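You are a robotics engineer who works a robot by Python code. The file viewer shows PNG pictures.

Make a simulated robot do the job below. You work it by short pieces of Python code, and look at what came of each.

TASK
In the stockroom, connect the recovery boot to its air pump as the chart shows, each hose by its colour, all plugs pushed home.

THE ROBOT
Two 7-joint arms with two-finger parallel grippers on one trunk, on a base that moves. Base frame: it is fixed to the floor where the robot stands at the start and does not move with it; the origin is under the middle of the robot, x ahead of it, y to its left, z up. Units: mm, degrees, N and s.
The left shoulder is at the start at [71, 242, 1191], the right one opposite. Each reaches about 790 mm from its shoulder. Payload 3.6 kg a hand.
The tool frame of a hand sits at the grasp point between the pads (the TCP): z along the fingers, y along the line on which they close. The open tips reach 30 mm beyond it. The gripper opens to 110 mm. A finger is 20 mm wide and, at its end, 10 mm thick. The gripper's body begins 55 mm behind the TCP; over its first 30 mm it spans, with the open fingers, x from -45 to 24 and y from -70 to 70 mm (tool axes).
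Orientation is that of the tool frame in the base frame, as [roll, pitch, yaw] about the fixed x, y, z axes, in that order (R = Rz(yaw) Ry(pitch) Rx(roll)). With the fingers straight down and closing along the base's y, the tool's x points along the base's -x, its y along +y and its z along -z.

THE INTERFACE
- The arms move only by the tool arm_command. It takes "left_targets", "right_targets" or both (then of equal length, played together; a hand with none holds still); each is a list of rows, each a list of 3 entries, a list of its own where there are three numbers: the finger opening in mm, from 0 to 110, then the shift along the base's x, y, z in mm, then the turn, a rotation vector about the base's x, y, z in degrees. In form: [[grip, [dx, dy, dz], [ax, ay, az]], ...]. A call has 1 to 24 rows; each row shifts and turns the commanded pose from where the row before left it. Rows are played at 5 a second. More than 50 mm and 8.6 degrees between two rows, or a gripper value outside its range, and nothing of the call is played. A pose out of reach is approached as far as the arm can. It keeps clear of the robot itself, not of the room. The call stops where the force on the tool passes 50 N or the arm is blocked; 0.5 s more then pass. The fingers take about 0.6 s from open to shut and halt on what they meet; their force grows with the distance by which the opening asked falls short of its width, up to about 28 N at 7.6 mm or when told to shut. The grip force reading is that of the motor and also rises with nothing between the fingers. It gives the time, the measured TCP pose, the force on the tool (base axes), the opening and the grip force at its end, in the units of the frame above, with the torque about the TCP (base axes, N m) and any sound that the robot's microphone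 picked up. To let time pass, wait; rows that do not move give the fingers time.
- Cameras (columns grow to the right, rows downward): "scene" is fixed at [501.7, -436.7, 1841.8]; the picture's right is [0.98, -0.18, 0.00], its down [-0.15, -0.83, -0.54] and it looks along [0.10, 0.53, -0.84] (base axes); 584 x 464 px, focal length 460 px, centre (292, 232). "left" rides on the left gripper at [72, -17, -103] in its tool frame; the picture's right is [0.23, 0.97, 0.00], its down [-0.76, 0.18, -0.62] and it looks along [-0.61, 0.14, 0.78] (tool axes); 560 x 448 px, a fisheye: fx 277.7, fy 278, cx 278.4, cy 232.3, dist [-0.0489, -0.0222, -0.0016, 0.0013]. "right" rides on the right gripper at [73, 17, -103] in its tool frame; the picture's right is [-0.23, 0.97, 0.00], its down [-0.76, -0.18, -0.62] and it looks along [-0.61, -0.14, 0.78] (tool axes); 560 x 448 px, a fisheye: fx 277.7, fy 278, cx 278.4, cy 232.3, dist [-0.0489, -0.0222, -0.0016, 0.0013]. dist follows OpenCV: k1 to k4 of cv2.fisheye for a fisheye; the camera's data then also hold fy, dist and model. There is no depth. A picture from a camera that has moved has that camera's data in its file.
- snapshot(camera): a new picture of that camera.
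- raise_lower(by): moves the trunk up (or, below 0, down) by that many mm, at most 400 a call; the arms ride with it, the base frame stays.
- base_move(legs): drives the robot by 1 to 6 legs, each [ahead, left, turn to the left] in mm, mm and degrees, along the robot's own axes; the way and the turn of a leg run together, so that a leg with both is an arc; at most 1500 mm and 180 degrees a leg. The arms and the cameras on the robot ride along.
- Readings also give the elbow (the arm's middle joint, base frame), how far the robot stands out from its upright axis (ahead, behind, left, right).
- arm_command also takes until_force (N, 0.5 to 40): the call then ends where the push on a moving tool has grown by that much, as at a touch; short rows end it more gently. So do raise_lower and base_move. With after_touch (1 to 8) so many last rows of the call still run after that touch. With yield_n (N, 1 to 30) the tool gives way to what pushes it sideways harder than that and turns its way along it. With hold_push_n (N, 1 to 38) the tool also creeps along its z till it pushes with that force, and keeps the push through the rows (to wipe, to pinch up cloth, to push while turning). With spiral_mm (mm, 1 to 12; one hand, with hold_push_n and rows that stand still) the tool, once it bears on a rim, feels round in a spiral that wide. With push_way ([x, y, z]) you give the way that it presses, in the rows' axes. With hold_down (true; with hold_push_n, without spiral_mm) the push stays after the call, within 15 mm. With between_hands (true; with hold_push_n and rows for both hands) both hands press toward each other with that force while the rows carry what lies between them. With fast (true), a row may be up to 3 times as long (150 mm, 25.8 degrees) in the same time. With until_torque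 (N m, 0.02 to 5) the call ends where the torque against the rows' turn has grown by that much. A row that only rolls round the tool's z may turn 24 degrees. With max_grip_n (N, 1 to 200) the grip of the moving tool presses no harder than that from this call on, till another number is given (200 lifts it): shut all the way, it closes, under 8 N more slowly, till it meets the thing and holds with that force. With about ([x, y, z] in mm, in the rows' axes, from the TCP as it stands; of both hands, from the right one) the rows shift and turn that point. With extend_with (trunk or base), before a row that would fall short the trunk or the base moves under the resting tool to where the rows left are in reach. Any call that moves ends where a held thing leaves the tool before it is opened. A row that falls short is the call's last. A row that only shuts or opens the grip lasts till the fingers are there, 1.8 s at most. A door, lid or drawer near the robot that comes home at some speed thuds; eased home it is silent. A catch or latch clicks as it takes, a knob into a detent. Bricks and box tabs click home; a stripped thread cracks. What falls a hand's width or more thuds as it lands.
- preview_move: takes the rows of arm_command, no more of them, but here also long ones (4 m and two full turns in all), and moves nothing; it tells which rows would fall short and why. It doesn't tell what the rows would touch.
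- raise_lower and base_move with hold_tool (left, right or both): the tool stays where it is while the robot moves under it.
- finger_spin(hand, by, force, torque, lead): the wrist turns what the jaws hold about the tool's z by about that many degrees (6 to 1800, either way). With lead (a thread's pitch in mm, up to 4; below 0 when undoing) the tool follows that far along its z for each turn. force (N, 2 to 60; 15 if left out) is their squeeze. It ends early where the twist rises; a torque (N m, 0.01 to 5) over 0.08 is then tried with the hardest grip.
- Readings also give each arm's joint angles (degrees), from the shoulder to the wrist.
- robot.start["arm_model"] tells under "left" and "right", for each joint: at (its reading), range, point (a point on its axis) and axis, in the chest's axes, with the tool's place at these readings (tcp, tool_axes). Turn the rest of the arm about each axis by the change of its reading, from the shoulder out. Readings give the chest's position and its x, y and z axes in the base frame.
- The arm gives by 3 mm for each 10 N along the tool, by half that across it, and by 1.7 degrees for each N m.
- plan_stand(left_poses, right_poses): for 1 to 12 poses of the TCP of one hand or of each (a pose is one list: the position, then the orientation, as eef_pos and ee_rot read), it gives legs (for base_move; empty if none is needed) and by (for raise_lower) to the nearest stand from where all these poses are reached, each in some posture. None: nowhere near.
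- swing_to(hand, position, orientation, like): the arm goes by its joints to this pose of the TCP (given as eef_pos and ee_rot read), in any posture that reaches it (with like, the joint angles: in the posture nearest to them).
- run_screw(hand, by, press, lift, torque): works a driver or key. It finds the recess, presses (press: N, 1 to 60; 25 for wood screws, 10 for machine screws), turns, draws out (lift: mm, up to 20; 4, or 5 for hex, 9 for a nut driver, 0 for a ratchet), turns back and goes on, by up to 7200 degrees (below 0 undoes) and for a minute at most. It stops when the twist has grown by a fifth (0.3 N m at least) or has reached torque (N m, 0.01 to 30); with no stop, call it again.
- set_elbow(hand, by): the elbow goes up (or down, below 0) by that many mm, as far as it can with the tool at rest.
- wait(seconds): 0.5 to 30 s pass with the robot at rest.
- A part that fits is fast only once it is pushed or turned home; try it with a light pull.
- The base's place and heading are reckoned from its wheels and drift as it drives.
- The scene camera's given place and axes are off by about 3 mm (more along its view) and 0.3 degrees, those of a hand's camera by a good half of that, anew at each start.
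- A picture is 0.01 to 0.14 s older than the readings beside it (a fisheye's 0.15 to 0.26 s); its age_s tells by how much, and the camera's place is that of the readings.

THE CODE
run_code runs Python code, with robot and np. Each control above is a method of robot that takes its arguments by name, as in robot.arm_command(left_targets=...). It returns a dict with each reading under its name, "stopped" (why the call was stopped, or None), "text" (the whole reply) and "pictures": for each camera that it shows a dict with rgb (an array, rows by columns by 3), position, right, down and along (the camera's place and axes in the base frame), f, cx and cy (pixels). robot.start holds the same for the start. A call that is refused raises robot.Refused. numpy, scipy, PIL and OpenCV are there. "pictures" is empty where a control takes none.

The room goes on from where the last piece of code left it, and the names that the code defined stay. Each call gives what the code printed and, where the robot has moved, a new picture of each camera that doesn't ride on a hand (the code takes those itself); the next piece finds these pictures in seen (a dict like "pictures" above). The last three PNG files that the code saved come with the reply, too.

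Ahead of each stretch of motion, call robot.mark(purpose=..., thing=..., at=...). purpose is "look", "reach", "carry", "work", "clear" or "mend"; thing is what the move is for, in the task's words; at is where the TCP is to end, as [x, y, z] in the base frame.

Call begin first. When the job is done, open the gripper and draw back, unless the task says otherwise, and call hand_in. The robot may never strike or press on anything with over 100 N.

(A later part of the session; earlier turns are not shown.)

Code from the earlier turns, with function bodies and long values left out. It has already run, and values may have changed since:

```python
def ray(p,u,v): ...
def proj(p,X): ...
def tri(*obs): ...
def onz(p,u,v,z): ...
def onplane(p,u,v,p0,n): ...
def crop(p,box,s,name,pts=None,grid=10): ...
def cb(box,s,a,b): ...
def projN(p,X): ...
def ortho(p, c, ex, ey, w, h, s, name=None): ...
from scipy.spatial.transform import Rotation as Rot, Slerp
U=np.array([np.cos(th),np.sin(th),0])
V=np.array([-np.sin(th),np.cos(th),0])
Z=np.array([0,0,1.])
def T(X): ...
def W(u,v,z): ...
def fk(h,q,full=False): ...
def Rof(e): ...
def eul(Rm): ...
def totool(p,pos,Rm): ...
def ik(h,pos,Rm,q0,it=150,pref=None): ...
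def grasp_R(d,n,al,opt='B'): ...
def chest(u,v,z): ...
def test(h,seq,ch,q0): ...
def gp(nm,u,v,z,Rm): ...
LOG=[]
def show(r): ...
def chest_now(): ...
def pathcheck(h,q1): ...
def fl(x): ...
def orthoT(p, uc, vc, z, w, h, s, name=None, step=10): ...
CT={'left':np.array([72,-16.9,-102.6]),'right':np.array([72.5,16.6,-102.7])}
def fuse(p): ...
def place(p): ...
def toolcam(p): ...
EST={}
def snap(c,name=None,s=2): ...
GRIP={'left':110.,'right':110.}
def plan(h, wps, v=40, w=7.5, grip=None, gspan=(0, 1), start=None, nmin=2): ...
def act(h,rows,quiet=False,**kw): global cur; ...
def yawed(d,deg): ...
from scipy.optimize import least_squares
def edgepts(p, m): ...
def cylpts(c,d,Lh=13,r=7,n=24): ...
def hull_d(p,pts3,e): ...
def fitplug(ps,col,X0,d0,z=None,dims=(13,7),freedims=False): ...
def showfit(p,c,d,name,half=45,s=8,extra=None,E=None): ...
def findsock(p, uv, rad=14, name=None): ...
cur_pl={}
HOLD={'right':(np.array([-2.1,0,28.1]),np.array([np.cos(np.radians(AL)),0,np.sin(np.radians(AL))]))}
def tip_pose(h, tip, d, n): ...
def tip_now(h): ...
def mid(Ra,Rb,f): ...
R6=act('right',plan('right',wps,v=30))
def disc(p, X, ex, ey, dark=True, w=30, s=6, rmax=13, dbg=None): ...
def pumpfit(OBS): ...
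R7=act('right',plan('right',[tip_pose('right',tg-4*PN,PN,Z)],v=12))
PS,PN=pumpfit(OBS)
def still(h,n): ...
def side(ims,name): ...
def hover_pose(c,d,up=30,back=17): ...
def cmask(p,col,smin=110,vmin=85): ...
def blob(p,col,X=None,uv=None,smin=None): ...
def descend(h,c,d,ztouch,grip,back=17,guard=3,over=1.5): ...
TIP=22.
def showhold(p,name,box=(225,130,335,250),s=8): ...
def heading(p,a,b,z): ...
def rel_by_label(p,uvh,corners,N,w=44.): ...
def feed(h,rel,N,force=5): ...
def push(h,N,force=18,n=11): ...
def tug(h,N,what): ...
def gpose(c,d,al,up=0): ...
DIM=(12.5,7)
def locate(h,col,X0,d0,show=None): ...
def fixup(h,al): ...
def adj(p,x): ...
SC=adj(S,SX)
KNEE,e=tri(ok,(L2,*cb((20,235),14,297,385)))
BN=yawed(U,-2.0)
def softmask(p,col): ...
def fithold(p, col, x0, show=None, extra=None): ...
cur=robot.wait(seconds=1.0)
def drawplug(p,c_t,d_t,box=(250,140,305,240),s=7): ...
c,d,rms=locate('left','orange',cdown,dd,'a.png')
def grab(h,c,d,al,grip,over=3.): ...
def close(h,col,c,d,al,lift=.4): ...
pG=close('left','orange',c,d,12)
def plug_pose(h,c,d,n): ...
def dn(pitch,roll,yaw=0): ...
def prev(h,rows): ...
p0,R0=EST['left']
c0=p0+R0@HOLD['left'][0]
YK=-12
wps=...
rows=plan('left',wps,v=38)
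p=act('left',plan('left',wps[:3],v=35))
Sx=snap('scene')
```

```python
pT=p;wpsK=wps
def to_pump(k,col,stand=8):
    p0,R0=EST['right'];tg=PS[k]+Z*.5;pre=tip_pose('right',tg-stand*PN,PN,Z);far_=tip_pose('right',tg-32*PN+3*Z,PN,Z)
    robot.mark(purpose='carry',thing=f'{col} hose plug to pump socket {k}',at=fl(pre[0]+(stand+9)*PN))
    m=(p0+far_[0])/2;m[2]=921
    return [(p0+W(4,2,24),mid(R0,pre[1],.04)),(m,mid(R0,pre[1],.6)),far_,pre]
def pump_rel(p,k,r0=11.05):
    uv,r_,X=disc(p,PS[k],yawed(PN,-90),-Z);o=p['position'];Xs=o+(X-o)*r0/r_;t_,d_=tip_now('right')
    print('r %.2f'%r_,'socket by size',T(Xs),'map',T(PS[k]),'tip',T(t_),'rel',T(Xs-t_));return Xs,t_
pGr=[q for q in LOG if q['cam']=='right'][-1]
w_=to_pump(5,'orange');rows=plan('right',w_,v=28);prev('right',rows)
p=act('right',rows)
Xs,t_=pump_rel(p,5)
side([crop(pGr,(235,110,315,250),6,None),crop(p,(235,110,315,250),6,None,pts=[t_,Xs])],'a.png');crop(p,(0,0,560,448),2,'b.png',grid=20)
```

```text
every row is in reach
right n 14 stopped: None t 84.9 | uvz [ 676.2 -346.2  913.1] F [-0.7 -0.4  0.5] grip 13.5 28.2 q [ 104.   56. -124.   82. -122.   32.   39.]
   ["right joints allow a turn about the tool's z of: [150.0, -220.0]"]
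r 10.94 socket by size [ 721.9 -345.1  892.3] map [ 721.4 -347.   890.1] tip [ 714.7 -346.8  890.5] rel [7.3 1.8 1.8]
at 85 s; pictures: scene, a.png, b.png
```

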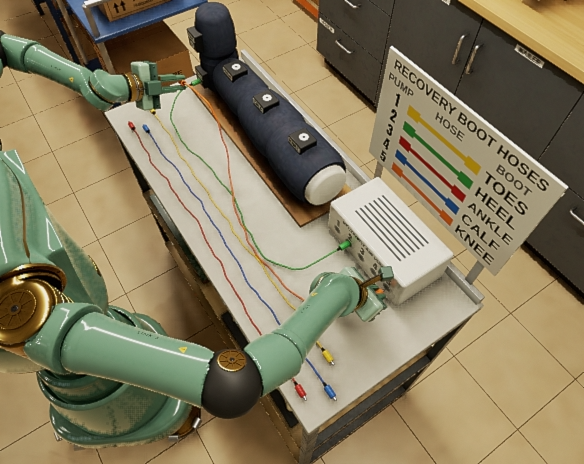

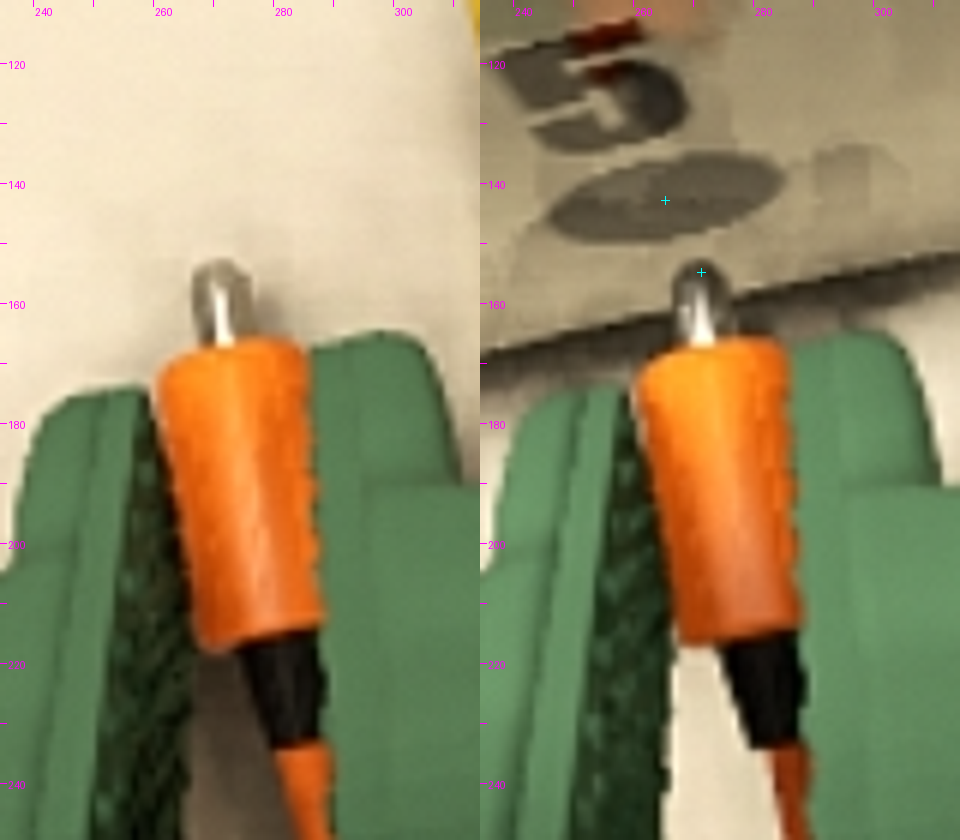

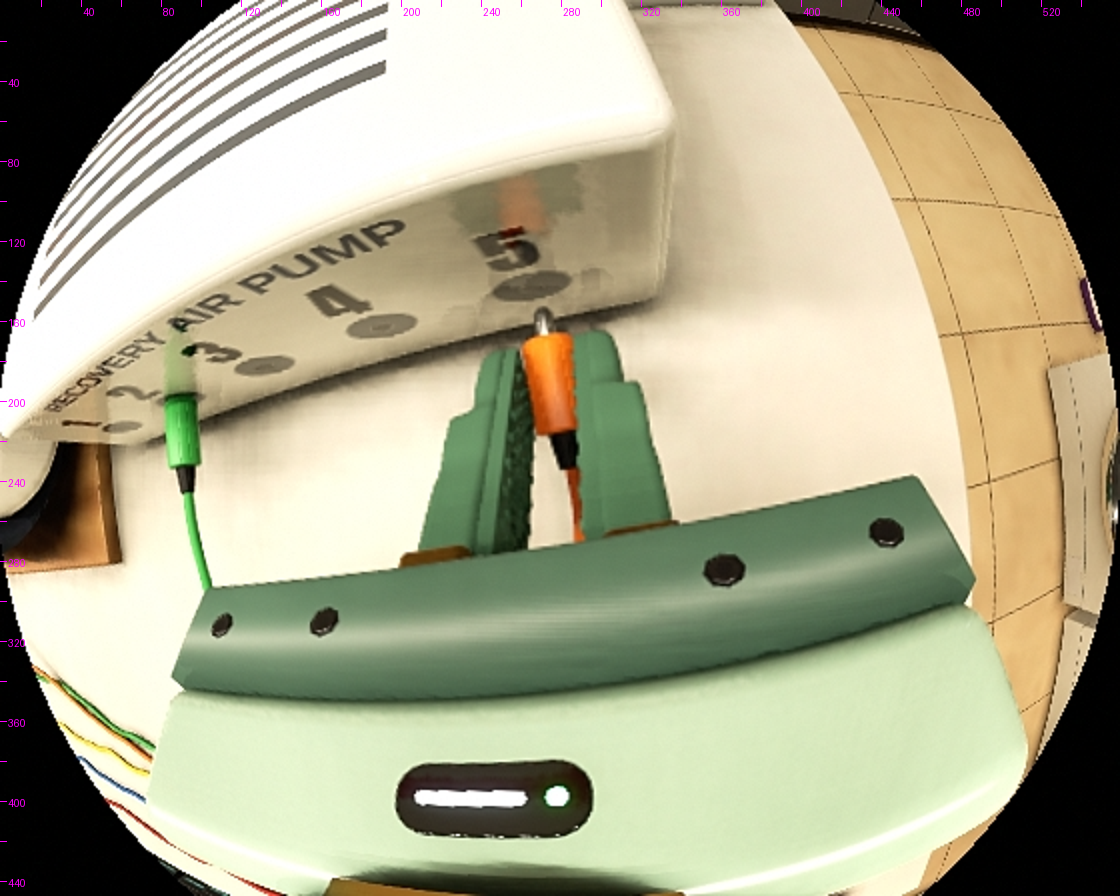

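```python
def rowfit(p,ks,k0,sp=47.8):
    ob=[];rs=[]
    for k in ks:
        X0=onplane(p,*proj(p,PS[k]),PS[k],PN);uv,r_,X=disc(p,X0,yawed(PN,-90),-Z);ob.append((k,uv));rs.append((k,r_,np.linalg.norm(X-p['position'])))
    pos=lambda x,k:x[:3]+yawed(-V,x[3])*sp*(k-k0)
    s=least_squares(lambda x:np.r_[np.concatenate([proj(p,pos(x,k))-uv for k,uv in ob]),(x[3]+.9)/1.],[*PS[k0],-.9])
    print('row fit',T(s.x[:3]),'yaw %.2f'%s.x[3],'res',s.fun.round(1),'radii',[round(r_*np.linalg.norm(pos(s.x,k)-p['position'])/D,2) for k,r_,D in rs]);return s.x[:3]
print('R7 (tip went in at about z=891.2):');rowfit(R7,[1,2,3,4,5],2)
print('R6');rowfit(R6,[1,2,3,4,5],2)
Xr=rowfit(p,[3,4,5],5);print(T(Xr-t_))
```

```text
R7 (tip went in at about z=891.2):
row fit [ 723.3 -203.2  891. ] yaw -0.97 res [-0.2  0.   0.3  0.  -0.  -0.  -0.  -0.  -0.1  0.  -0.1] radii [np.float64(11.11), np.float64(10.97), np.float64(11.11), np.float64(11.1), np.float64(11.02)]
R6
row fit [ 724.  -203.7  889.8] yaw -0.77 res [ 0.1 -0.  -0.1  0.  -0.  -0.  -0.   0.   0.1  0.   0.1] radii [np.float64(11.18), np.float64(11.18), np.float64(11.16), np.float64(11.12), np.float64(11.1)]
row fit [ 723.1 -344.7  889.4] yaw -0.96 res [ 0.1  0.  -0.1 -0.   0.  -0.  -0.1] radii [np.float64(11.0), np.float64(11.06), np.float64(11.27)]
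[ 8.4  2.1 -1.1]
at 85 s; pictures: none, as the robot has not moved
```

```python
robot.mark(purpose='work',thing='push orange hose plug home in pump socket 5',at=fl(EST['right'][0]+17*PN))
Pb=EST['right'][0]
p=feed('right',W(8.2,2.0,-.8),PN);print('moved',T(EST['right'][0]-Pb))
crop(p,(230,115,320,215),10,'a.png',pts=[tip_now('right')[0]])
```

```text
right n 12 stopped: stopped in row 9 (right hand): the force on the tool changed by as much as was asked; the commanded pose now lies on the row's line, as far along as the tool got t 87.3 | uvz [ 684.  -344.6  913.1] F [-0.7  1.1  1.2] grip 13.5 28.5 q [ 104.   55. -124.   79. -120.   32.   38.]
   ["right joints allow a turn about the tool's z of: [150.0, -220.0]", "stopped in row 9 (right hand): the force on the tool changed by as much as was asked; the commanded pose now lies on the row's line, as far along as the tool got"]
moved [7.9 1.6 0. ]
at 87 s; pictures: scene, a.png
```

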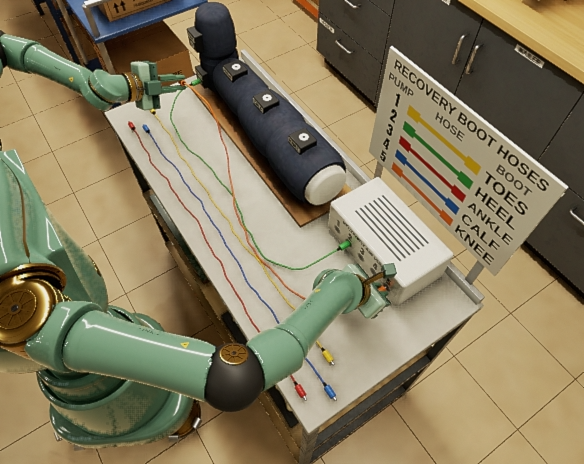

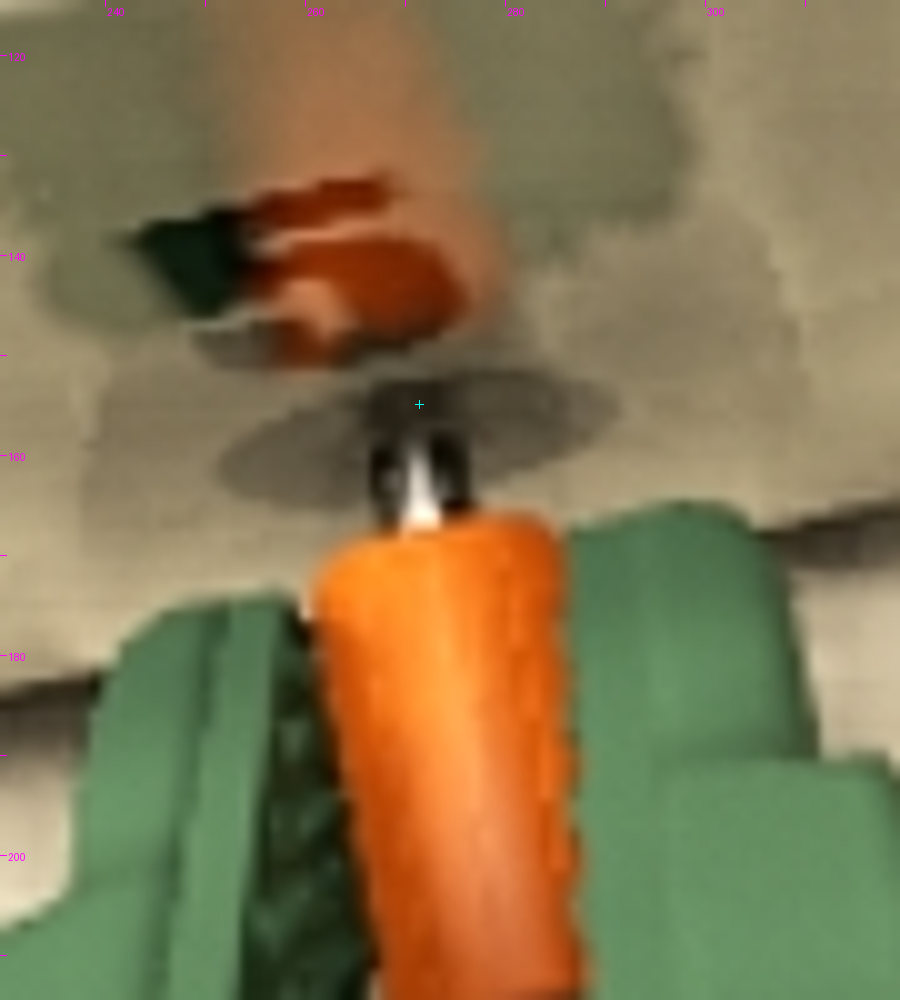

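```python
p=push('right',PN,n=12)
crop(p,(230,125,320,225),10,'a.png',pts=[tip_now('right')[0]])
```

```text
right n 12 stopped: stopped in row 10 (right hand): the force on the tool changed by as much as was asked; the commanded pose now lies on the row's line, as far along as the tool got t 89.9 | uvz [ 689.4 -343.9  913.2] F [-5.2 -0.   0.7] grip 13.5 28.3 q [ 103.   54. -123.   77. -117.   32.   35.]
   ["right joints allow a turn about the tool's z of: [150.0, -220.0]", 'heard: snap', "stopped in row 10 (right hand): the force on the tool changed by as much as was asked; the commanded pose now lies on the row's line, as far along as the tool got"]
moved [5.4 0.8 0.1]
at 90 s; pictures: scene, a.png
```

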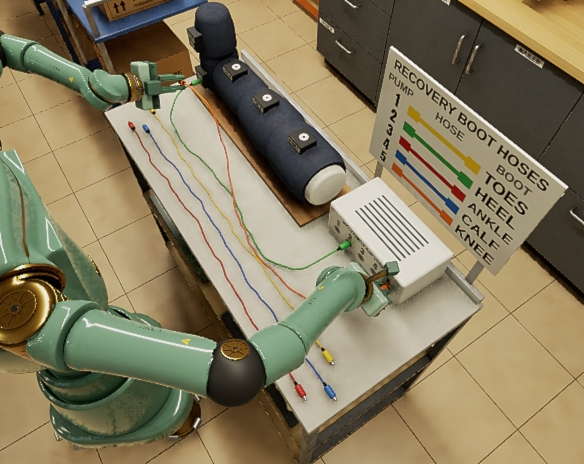

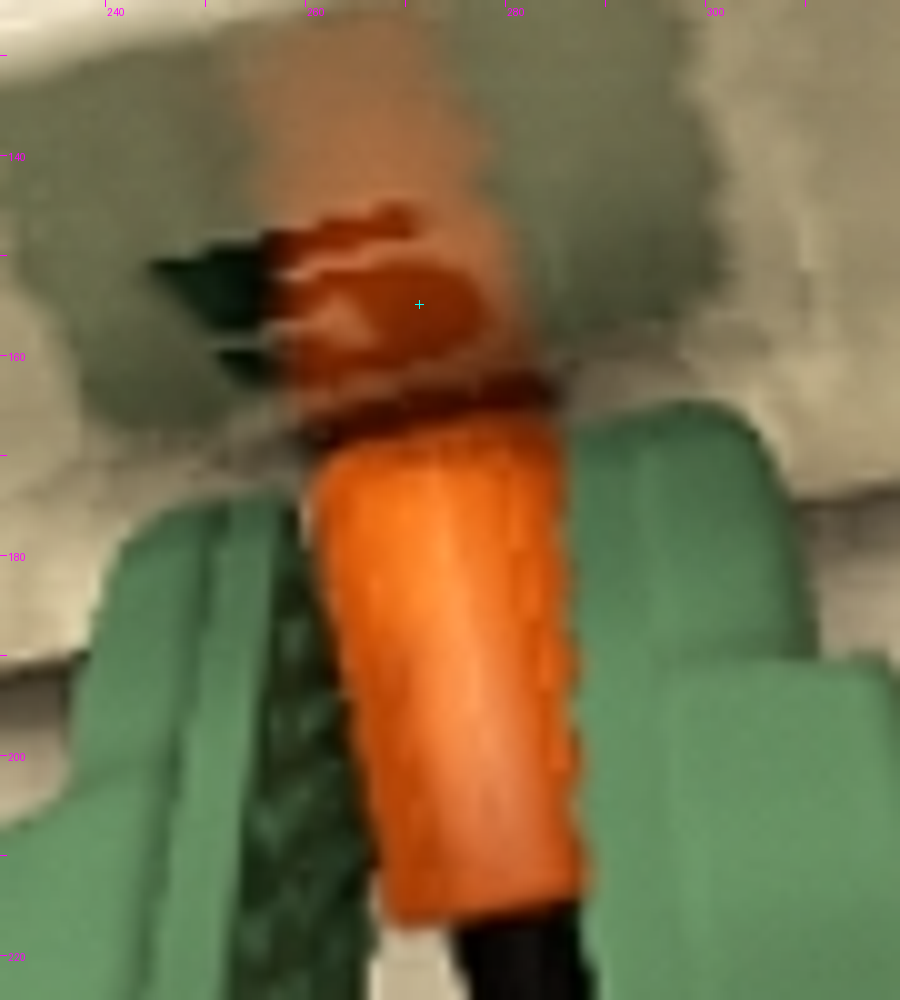

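```python
p=tug('right',PN,'orange hose plug in pump socket 5')
```

```text
right n 8 stopped: stopped in row 7 (right hand): the force on the tool changed by as much as was asked; the commanded pose now lies on the row's line, as far along as the tool got t 91.8 | uvz [ 688.8 -344.1  913.2] F [ 2.7  1.5 -2. ] grip 13.5 27.3 q [ 103.   54. -123.   78. -120.   32.   37.]
   ["right joints allow a turn about the tool's z of: [150.0, -220.0]", "stopped in row 7 (right hand): the force on the tool changed by as much as was asked; the commanded pose now lies on the row's line, as far along as the tool got"]
moved [-0.6 -0.3  0. ]
at 92 s; pictures: scene, a.png
```

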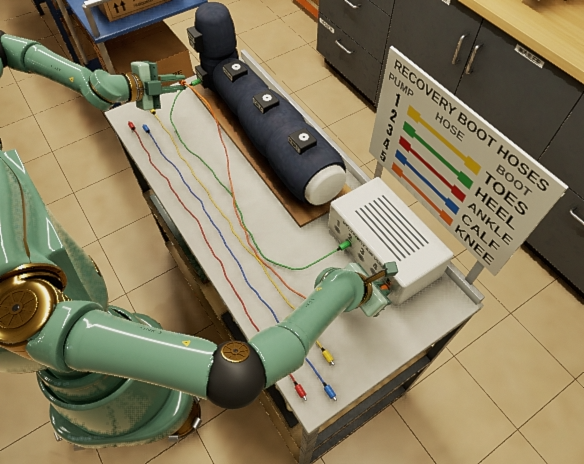

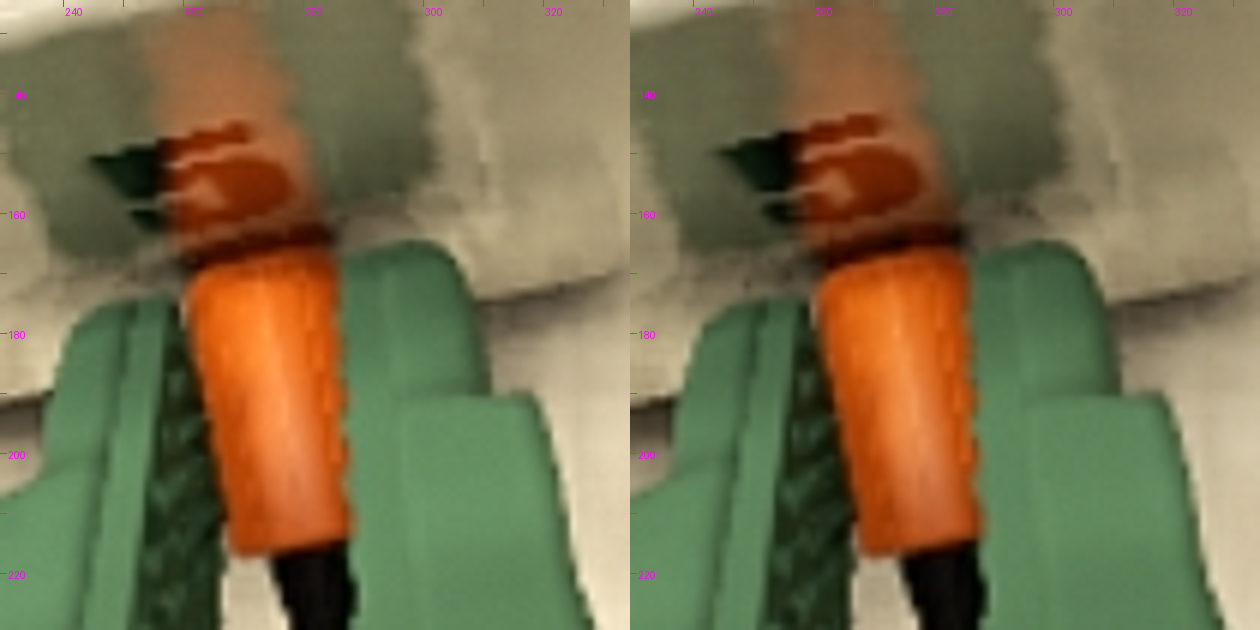

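```python
def leave_pump(what,cn,yaw=-1.,up=30):
    p0,R0=EST['right'];hp=gpose(cn,yawed(-V,yaw),40,up)
    robot.mark(purpose='clear',thing=what,at=fl(hp[0]));GRIP['right']=32.
    m=(p0+hp[0])/2;m[2]=958
    return act('right',[[32,fl(PN*.6),[0,0,0]]]+plan('right',[(p0+W(-10,0,30),R0),(m,mid(R0,hp[1],.5)),hp],v=35))
p=leave_pump('orange hose plug in pump socket 5',cur_pl['yellow'])
crop(p,(0,0,560,448),2,'c.png',grid=20)
robot.mark(purpose='carry',thing="orange hose plug to the boot's KNEE socket",at=fl(plug_pose('left',KNEE+12.5*Z,*dn(90,90,YK))[0]))
snap('left')
pK=act('left',plan('left',wpsK[3:],v=35))
Sx=snap('scene');crop(Sx,(170,40,400,290),4,'b.png');crop(pK,(0,0,560,448),2,'a.png',grid=20,pts=[KNEE,tip_now('left')[0]])
```

```text
right n 15 stopped: None t 95.3 | uvz [ 522.5 -374.3  910.5] F [-0.2  0.7 -0.4] grip 32.4 0.1 q [ 107.   52. -127.   97. -150.  109.  106.]
   ["right joints allow a turn about the tool's z of: [70.0, -290.0]"]
left n 12 stopped: None t 98.1 | uvz [ 714.1   39.9 1111.3] F [ 0.3  0.1 -0.5] grip 13.4 28.2 q [ 80.   8. -72.  84.  22. -74.  89.]
   ["left joints allow a turn about the tool's z of: [320.0, -140.0]"]
at 98 s; pictures: scene, c.png, b.png, a.png
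```

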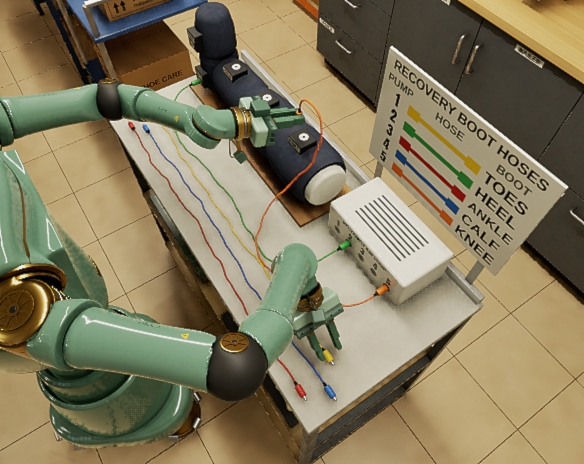

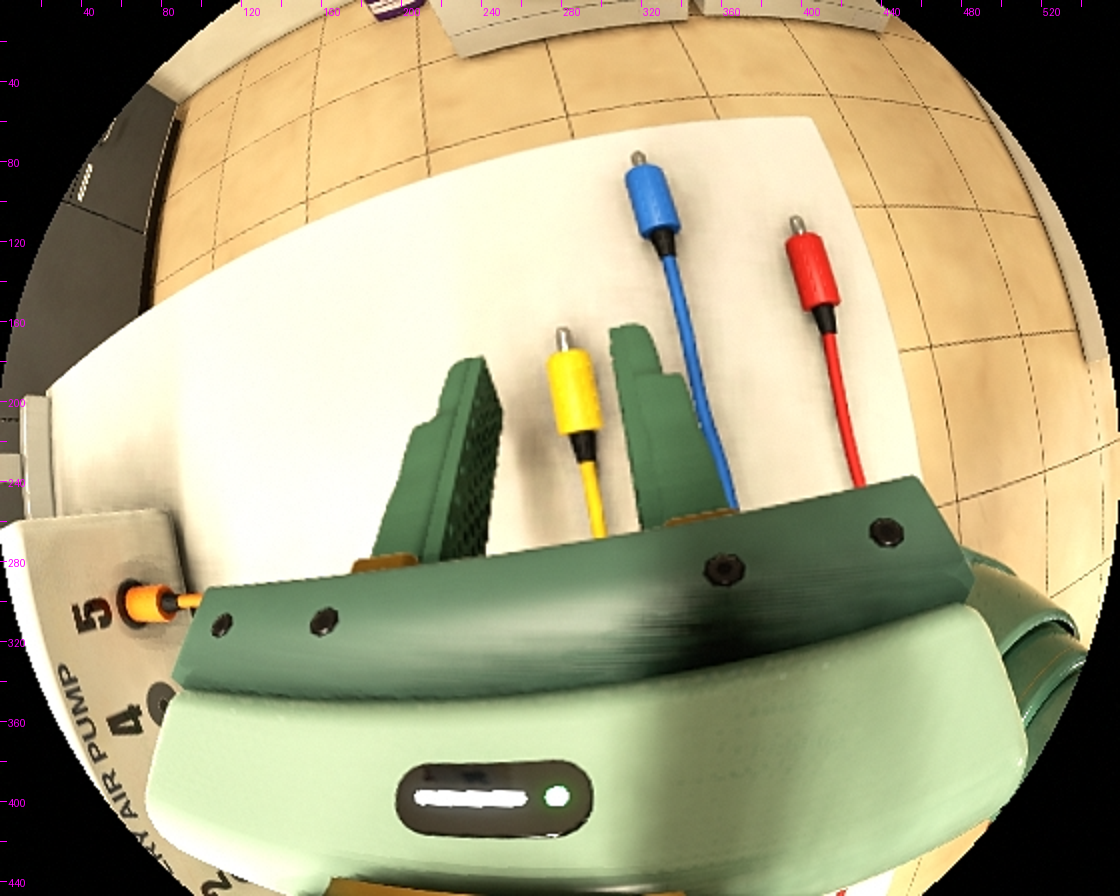

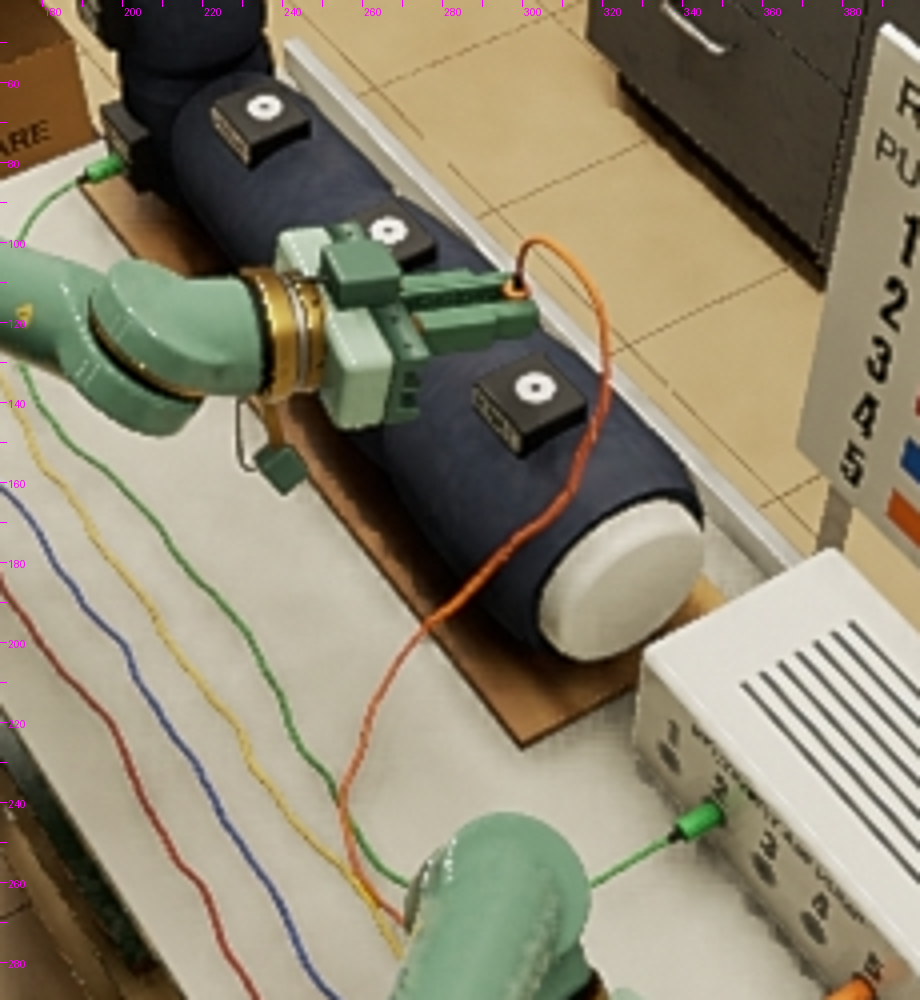

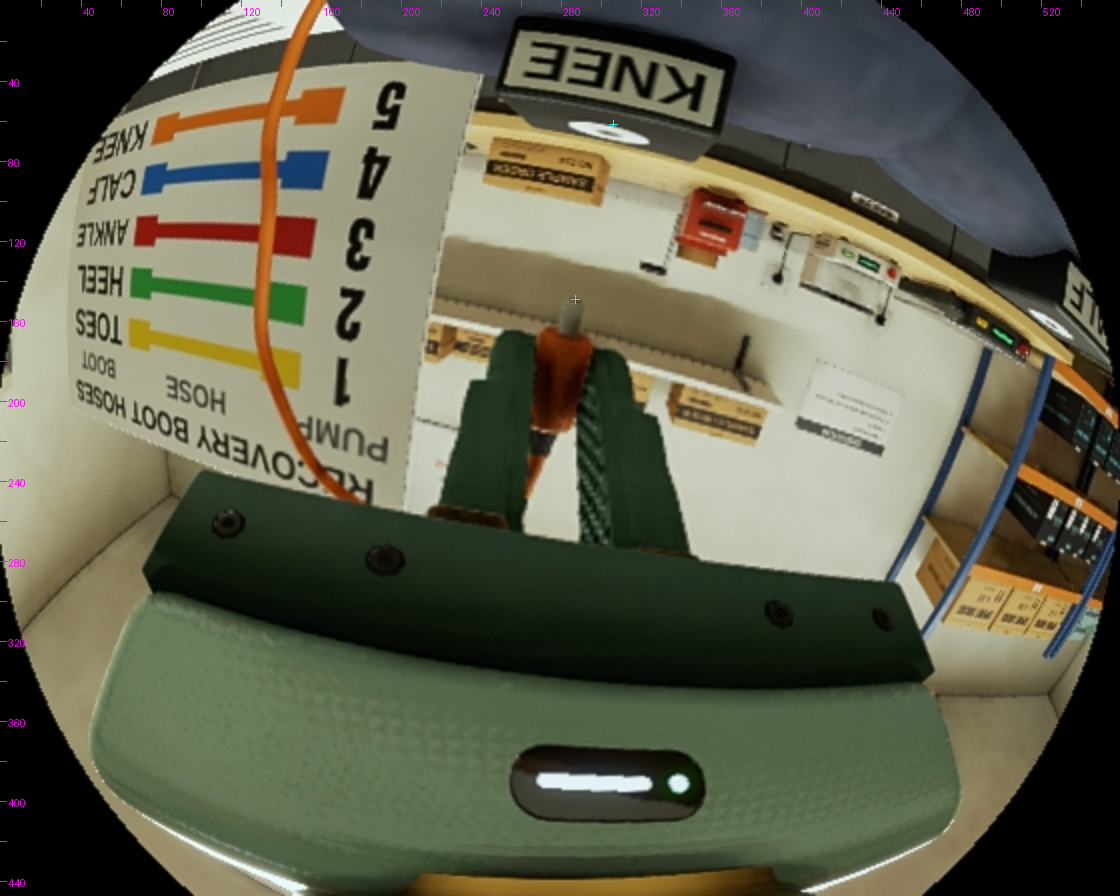

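```python
bk=(240,0);crop(pK,(240,0,380,90),8,'a.png')
c_t,d_t=HOLD['left'];Pw,Rw=EST['left'];SCx={**SC,'rgb':Sx['rgb']}
crop(SCx,(275,92,325,155),16,'b.png',pts=[Pw+Rw@(c_t+s_*d_t) for s_ in(22,-12.5,-22.5)]+[Pw+Rw@np.array([x_,-17,30]) for x_ in(-10,10)]+[KNEE])
side([crop(pG,(245,135,305,255),8,None),crop(pK,(245,135,305,255),8,None)],'c.png')
```

```text
at 98 s; pictures: a.png, b.png, c.png
```

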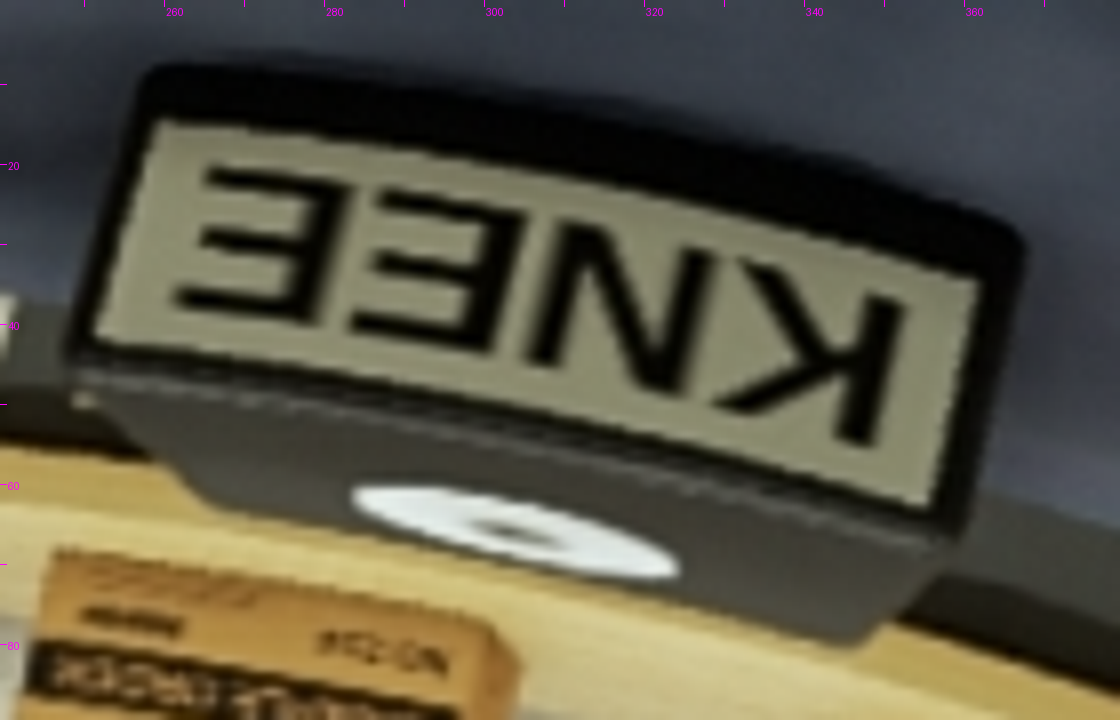

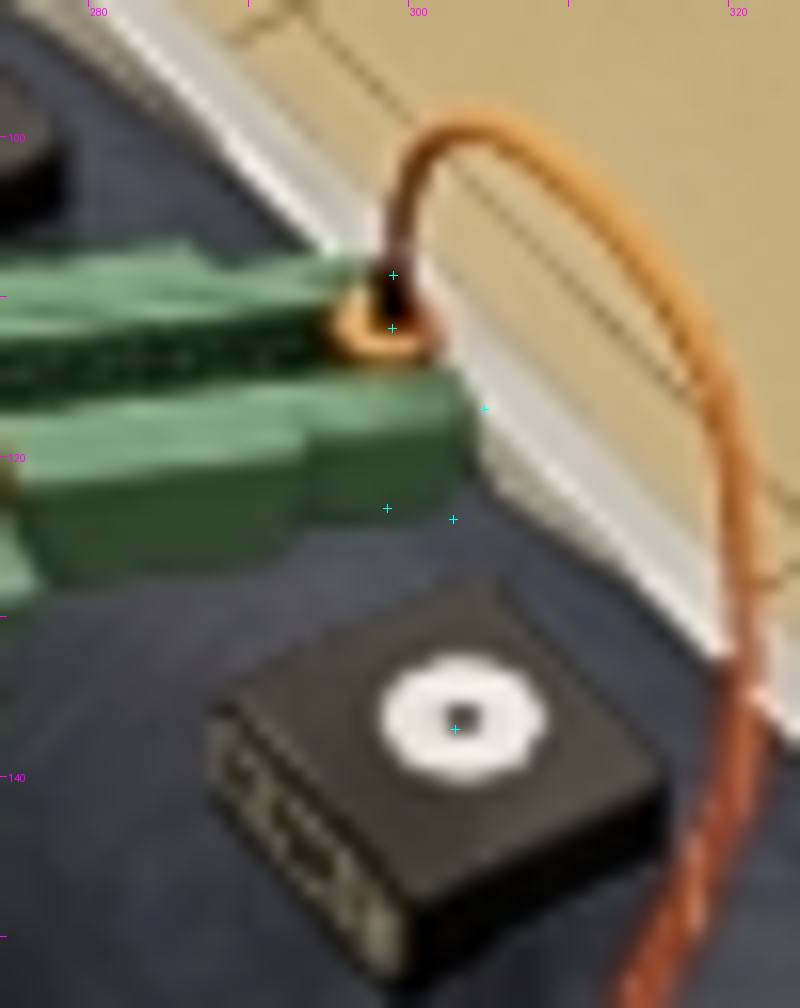

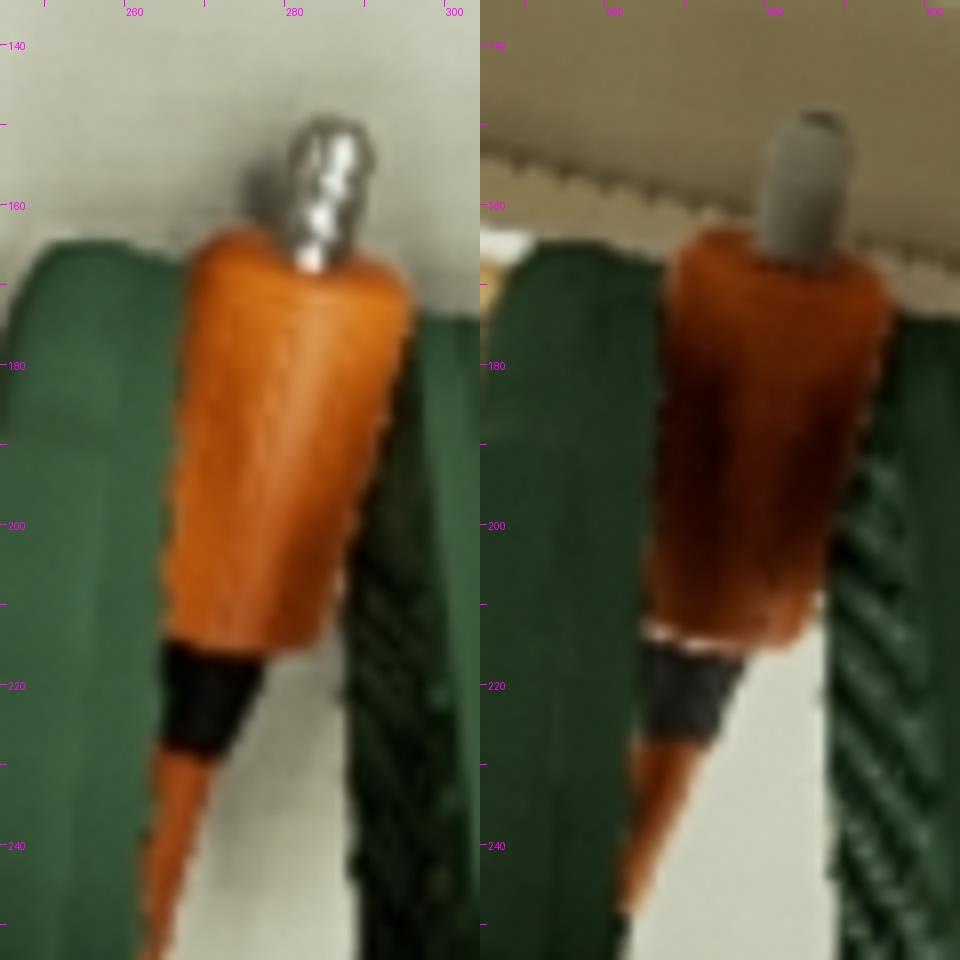

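```python
uvh=cb(bk,8,515,531)
X1,e=tri((pK,*uvh),(SC,*cb((275,92),16,463,718)));print('tri',T(X1),e)
o,dv=ray(pK,*uvh);a_,b_=ray(pK,*cb(bk,8,352,493))[1],ray(pK,*cb(bk,8,680,571))[1]
D=11/np.sin(np.arccos(a_@b_)/2);print('by disc width',T(o+dv*D))
def labelfit(p,cs,X0,N,w=44,hh=16):
    # cs: pixel corners (-v top, +v top, +v bottom, -v bottom)
    def pts(x):
        e=yawed(np.cross(Z,N),x[3]);return [x[:3]+e*a*w/2+Z*b*x[4]/2 for a,b in((-1,1),(1,1),(1,-1),(-1,-1))]
    s=least_squares(lambda x:np.r_[np.concatenate([proj(p,X)-uv for X,uv in zip(pts(x),cs)]),x[3]/.5],[*X0,0,hh])
    print('label',T(s.x[:3]),'yaw %.1f h %.1f'%(s.x[3],s.x[4]),'res',s.fun.round(1));return s.x[:3]
LK=labelfit(pK,[cb(bk,8,*a) for a in[(95,338),(927,511),(980,282),(155,120)]],KNEE-24*U-10*Z,BN)
print('hole by label + 24:',T(onplane(pK,*uvh,LK+24*BN,BN)))
print('tip',T(tip_now('left')[0]),T(tip_now('left')[1])*100)
zt_=X1[2];print('top corners',[T(onz(pK,*cb(bk,8,*a),zt_)-X1) for a in[(70,372),(958,545),(857,648),(205,505)]])
```

```text
tri [ 750.7   32.  1035.6] [0.0, 0.0]
by disc width [ 746.1   32.4 1036.4]
label [ 712.3   34.  1027.5] yaw 0.0 h 14.8 res [-0.3 -0.   0.1 -0.  -0.2  0.2  0.3 -0.2  0. ]
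hole by label + 24: [ 736.3   33.5 1038.1]
tip [ 738.2   35.  1082.9] [   0.     0.6 -100. ]
top corners [array([-31.8, -23.1,   0. ]), array([-33.9,  26.2,   0. ]), array([14.3, 24.9,  0. ]), array([ 14. , -24.7,   0. ])]
at 98 s; pictures: none, as the robot has not moved
```

```python
KNEE=X1+W(.6,0,0)
LK=labelfit(pK,[cb(bk,8,*a) for a in[(95,338),(927,511),(980,282),(155,120)]],KNEE-24*U-10*Z,BN,w=47.4);OFFK=KNEE-LK;print('offset',T(OFFK))
dK,nK=dn(90,90,YK)
p=act('left',plan('left',[tip_pose('left',KNEE+W(-1,0,22),dK,nK),tip_pose('left',KNEE+6*Z,dK,nK)],v=16))
Sx=snap('scene');c_t,d_t=HOLD['left'];Pw,Rw=EST['left'];SCx={**SC,'rgb':Sx['rgb']}
crop(SCx,(275,100,325,160),16,'b.png',pts=[Pw+Rw@(c_t+s_*d_t) for s_ in(22,-12.5,-22.5)]+[Pw+Rw@np.array([x_,-17,30]) for x_ in(-10,10)]+[KNEE])
crop(p,(220,70,360,200),8,'a.png',pts=[KNEE,LK]);pK2=p
```

```text
label [ 721.2   33.  1024.9] yaw 0.0 h 16.0 res [-0.3 -0.   0.1 -0.  -0.2  0.2  0.3 -0.2  0. ]
offset [30.1 -1.  10.7]
left n 4 stopped: None t 99.3 | uvz [ 727.6   37.2 1069.3] F [ 0.2 -0.4 -0.4] grip 13.4 27.9 q [ 78.   7. -75.  77.  15. -67.  92.]
   ["left joints allow a turn about the tool's z of: [320.0, -140.0]"]
at 99 s; pictures: scene, b.png, a.png
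```

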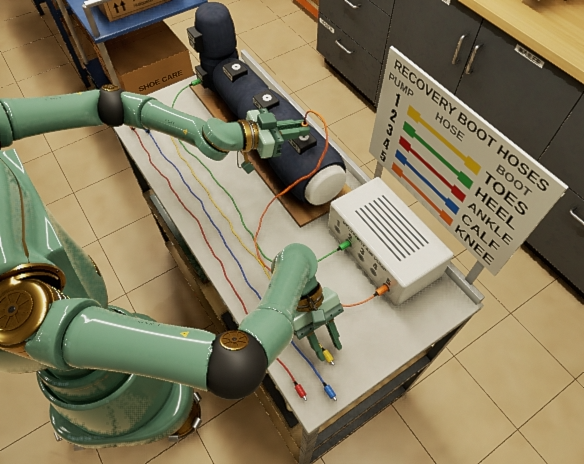

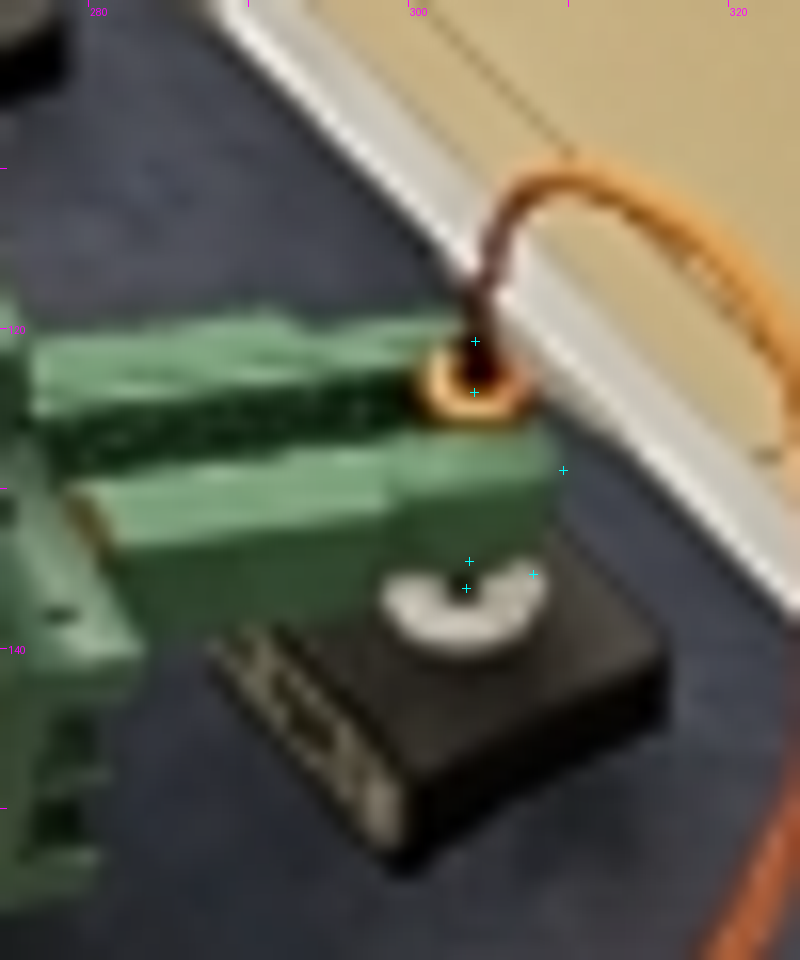

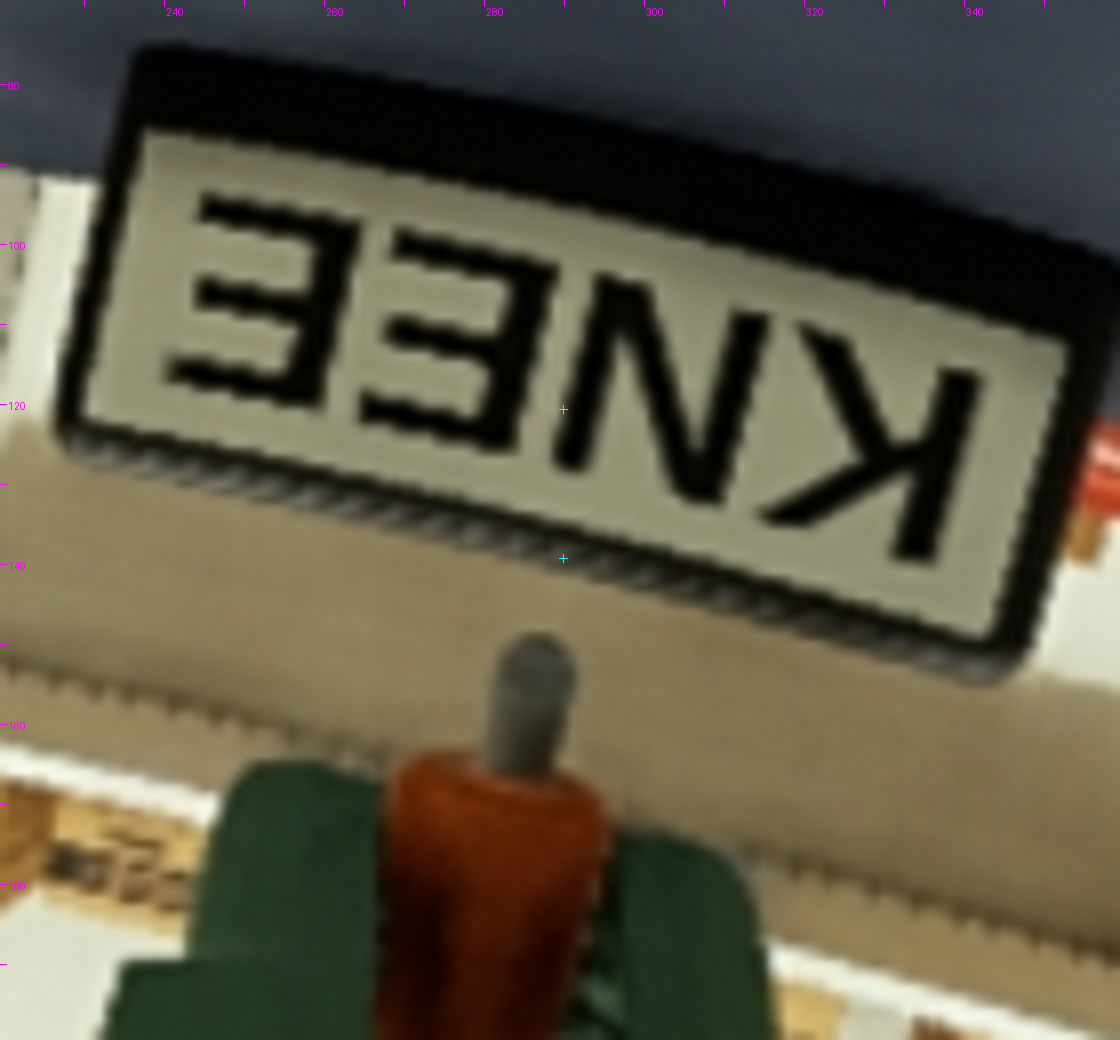

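```python
b2=(220,70)
L2k=labelfit(pK2,[cb(b2,8,*a) for a in[(80,415),(990,643),(1070,345),(146,128)]],LK,BN,w=47.4)
t_,d_=tip_now('left');rel=L2k+OFFK-t_;print('rel',T(rel))
assert np.linalg.norm(rel[:2])<3
rel=rel+W(-.3,0,0)
robot.mark(purpose='work',thing='push orange hose plug home in the KNEE socket',at=fl(EST['left'][0]-15*Z))
Pb=EST['left'][0];p=feed('left',rel,-Z);print('moved',T(EST['left'][0]-Pb))
L3k=None
crop(p,(220,85,360,215),8,'a.png')
```

```text
label [ 722.1   32.5 1022.6] yaw 0.0 h 15.9 res [ 0.   0.4 -0.1 -0.4  0.2  0.  -0.1 -0.   0. ]
rel [ 0.5 -0.4 -7.7]
left n 11 stopped: stopped in row 8 (left hand): the force on the tool changed by as much as was asked; the commanded pose now lies on the row's line, as far along as the tool got t 101.4 | uvz [ 726.7   36.8 1061.2] F [-1.6 -0.3 -0.9] grip 13.4 28.1 q [ 77.   7. -76.  77.  13. -66.  93.]
   ["left joints allow a turn about the tool's z of: [320.0, -140.0]", "stopped in row 8 (left hand): the force on the tool changed by as much as was asked; the commanded pose now lies on the row's line, as far along as the tool got"]
moved [-0.9 -0.3 -8.1]
at 101 s; pictures: scene, a.png
```

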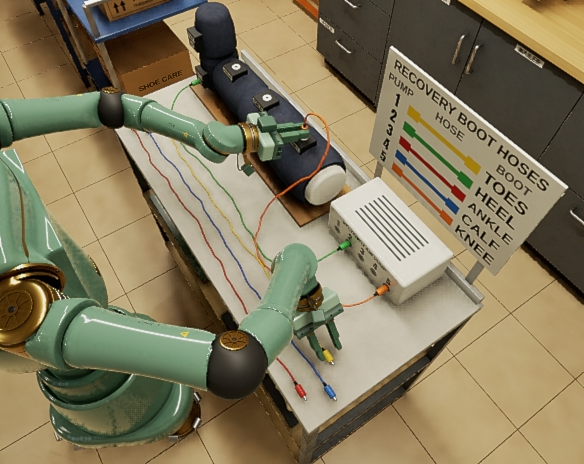

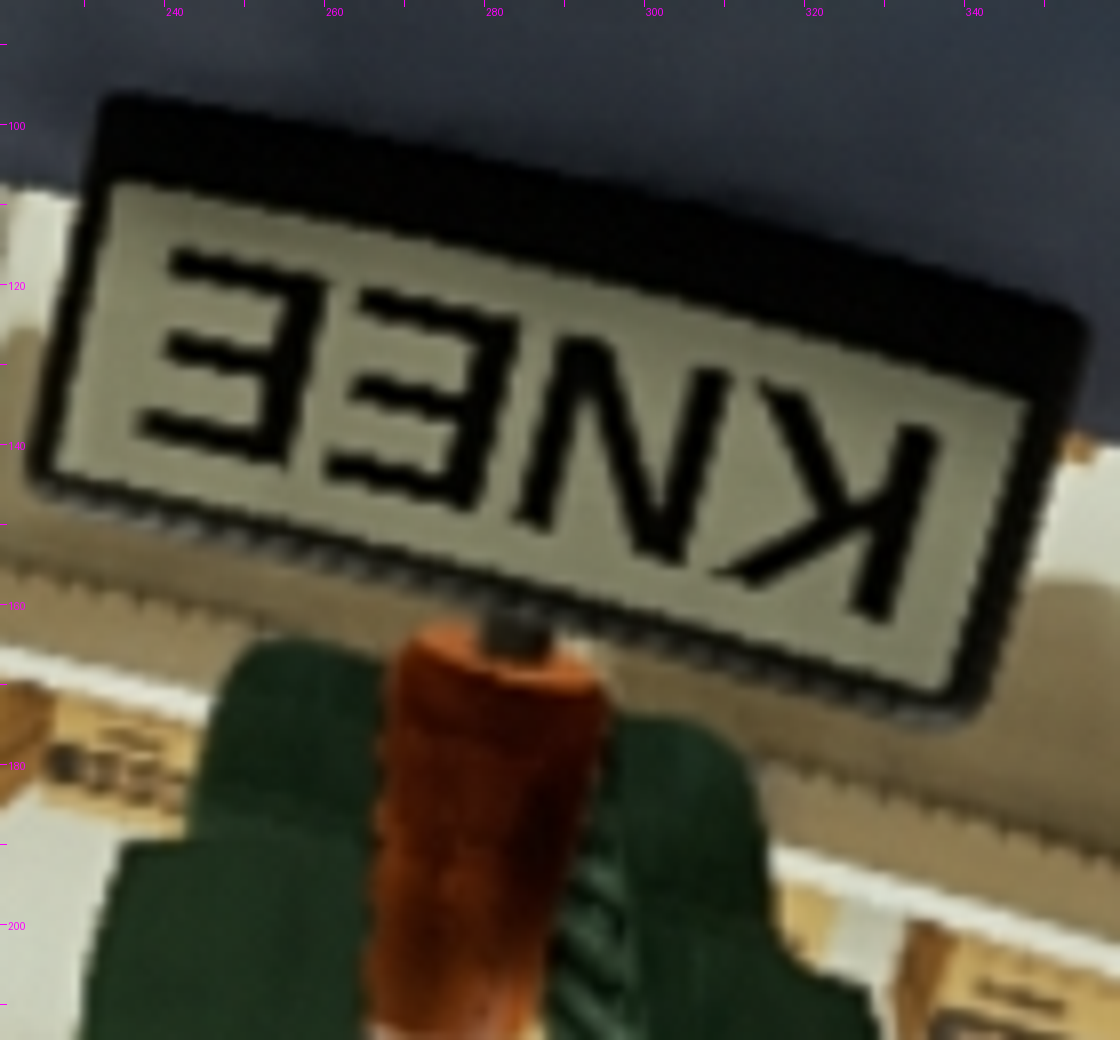

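```python
b3=(220,85)
L3k=labelfit(p,[cb(b3,8,*a) for a in[(50,470),(945,695),(1030,405),(112,181)]],LK,BN,w=47.4)
t_,d_=tip_now('left');print('hole - tip',T(L3k+OFFK-t_))
Sx=snap('scene');c_t,d_t=HOLD['left'];Pw,Rw=EST['left'];SCx={**SC,'rgb':Sx['rgb']}
crop(SCx,(285,110,320,150),24,'b.png',pts=[Pw+Rw@(c_t+s_*d_t) for s_ in(22,-12.5,-22.5)]+[KNEE])
```

```text
label [ 720.9   32.5 1023.9] yaw 0.0 h 15.7 res [ 0.1  0.1  0.1 -0.1 -0.  -0.2 -0.1  0.1  0. ]
hole - tip [0.3 0.  1.8]
at 101 s; pictures: b.png
```

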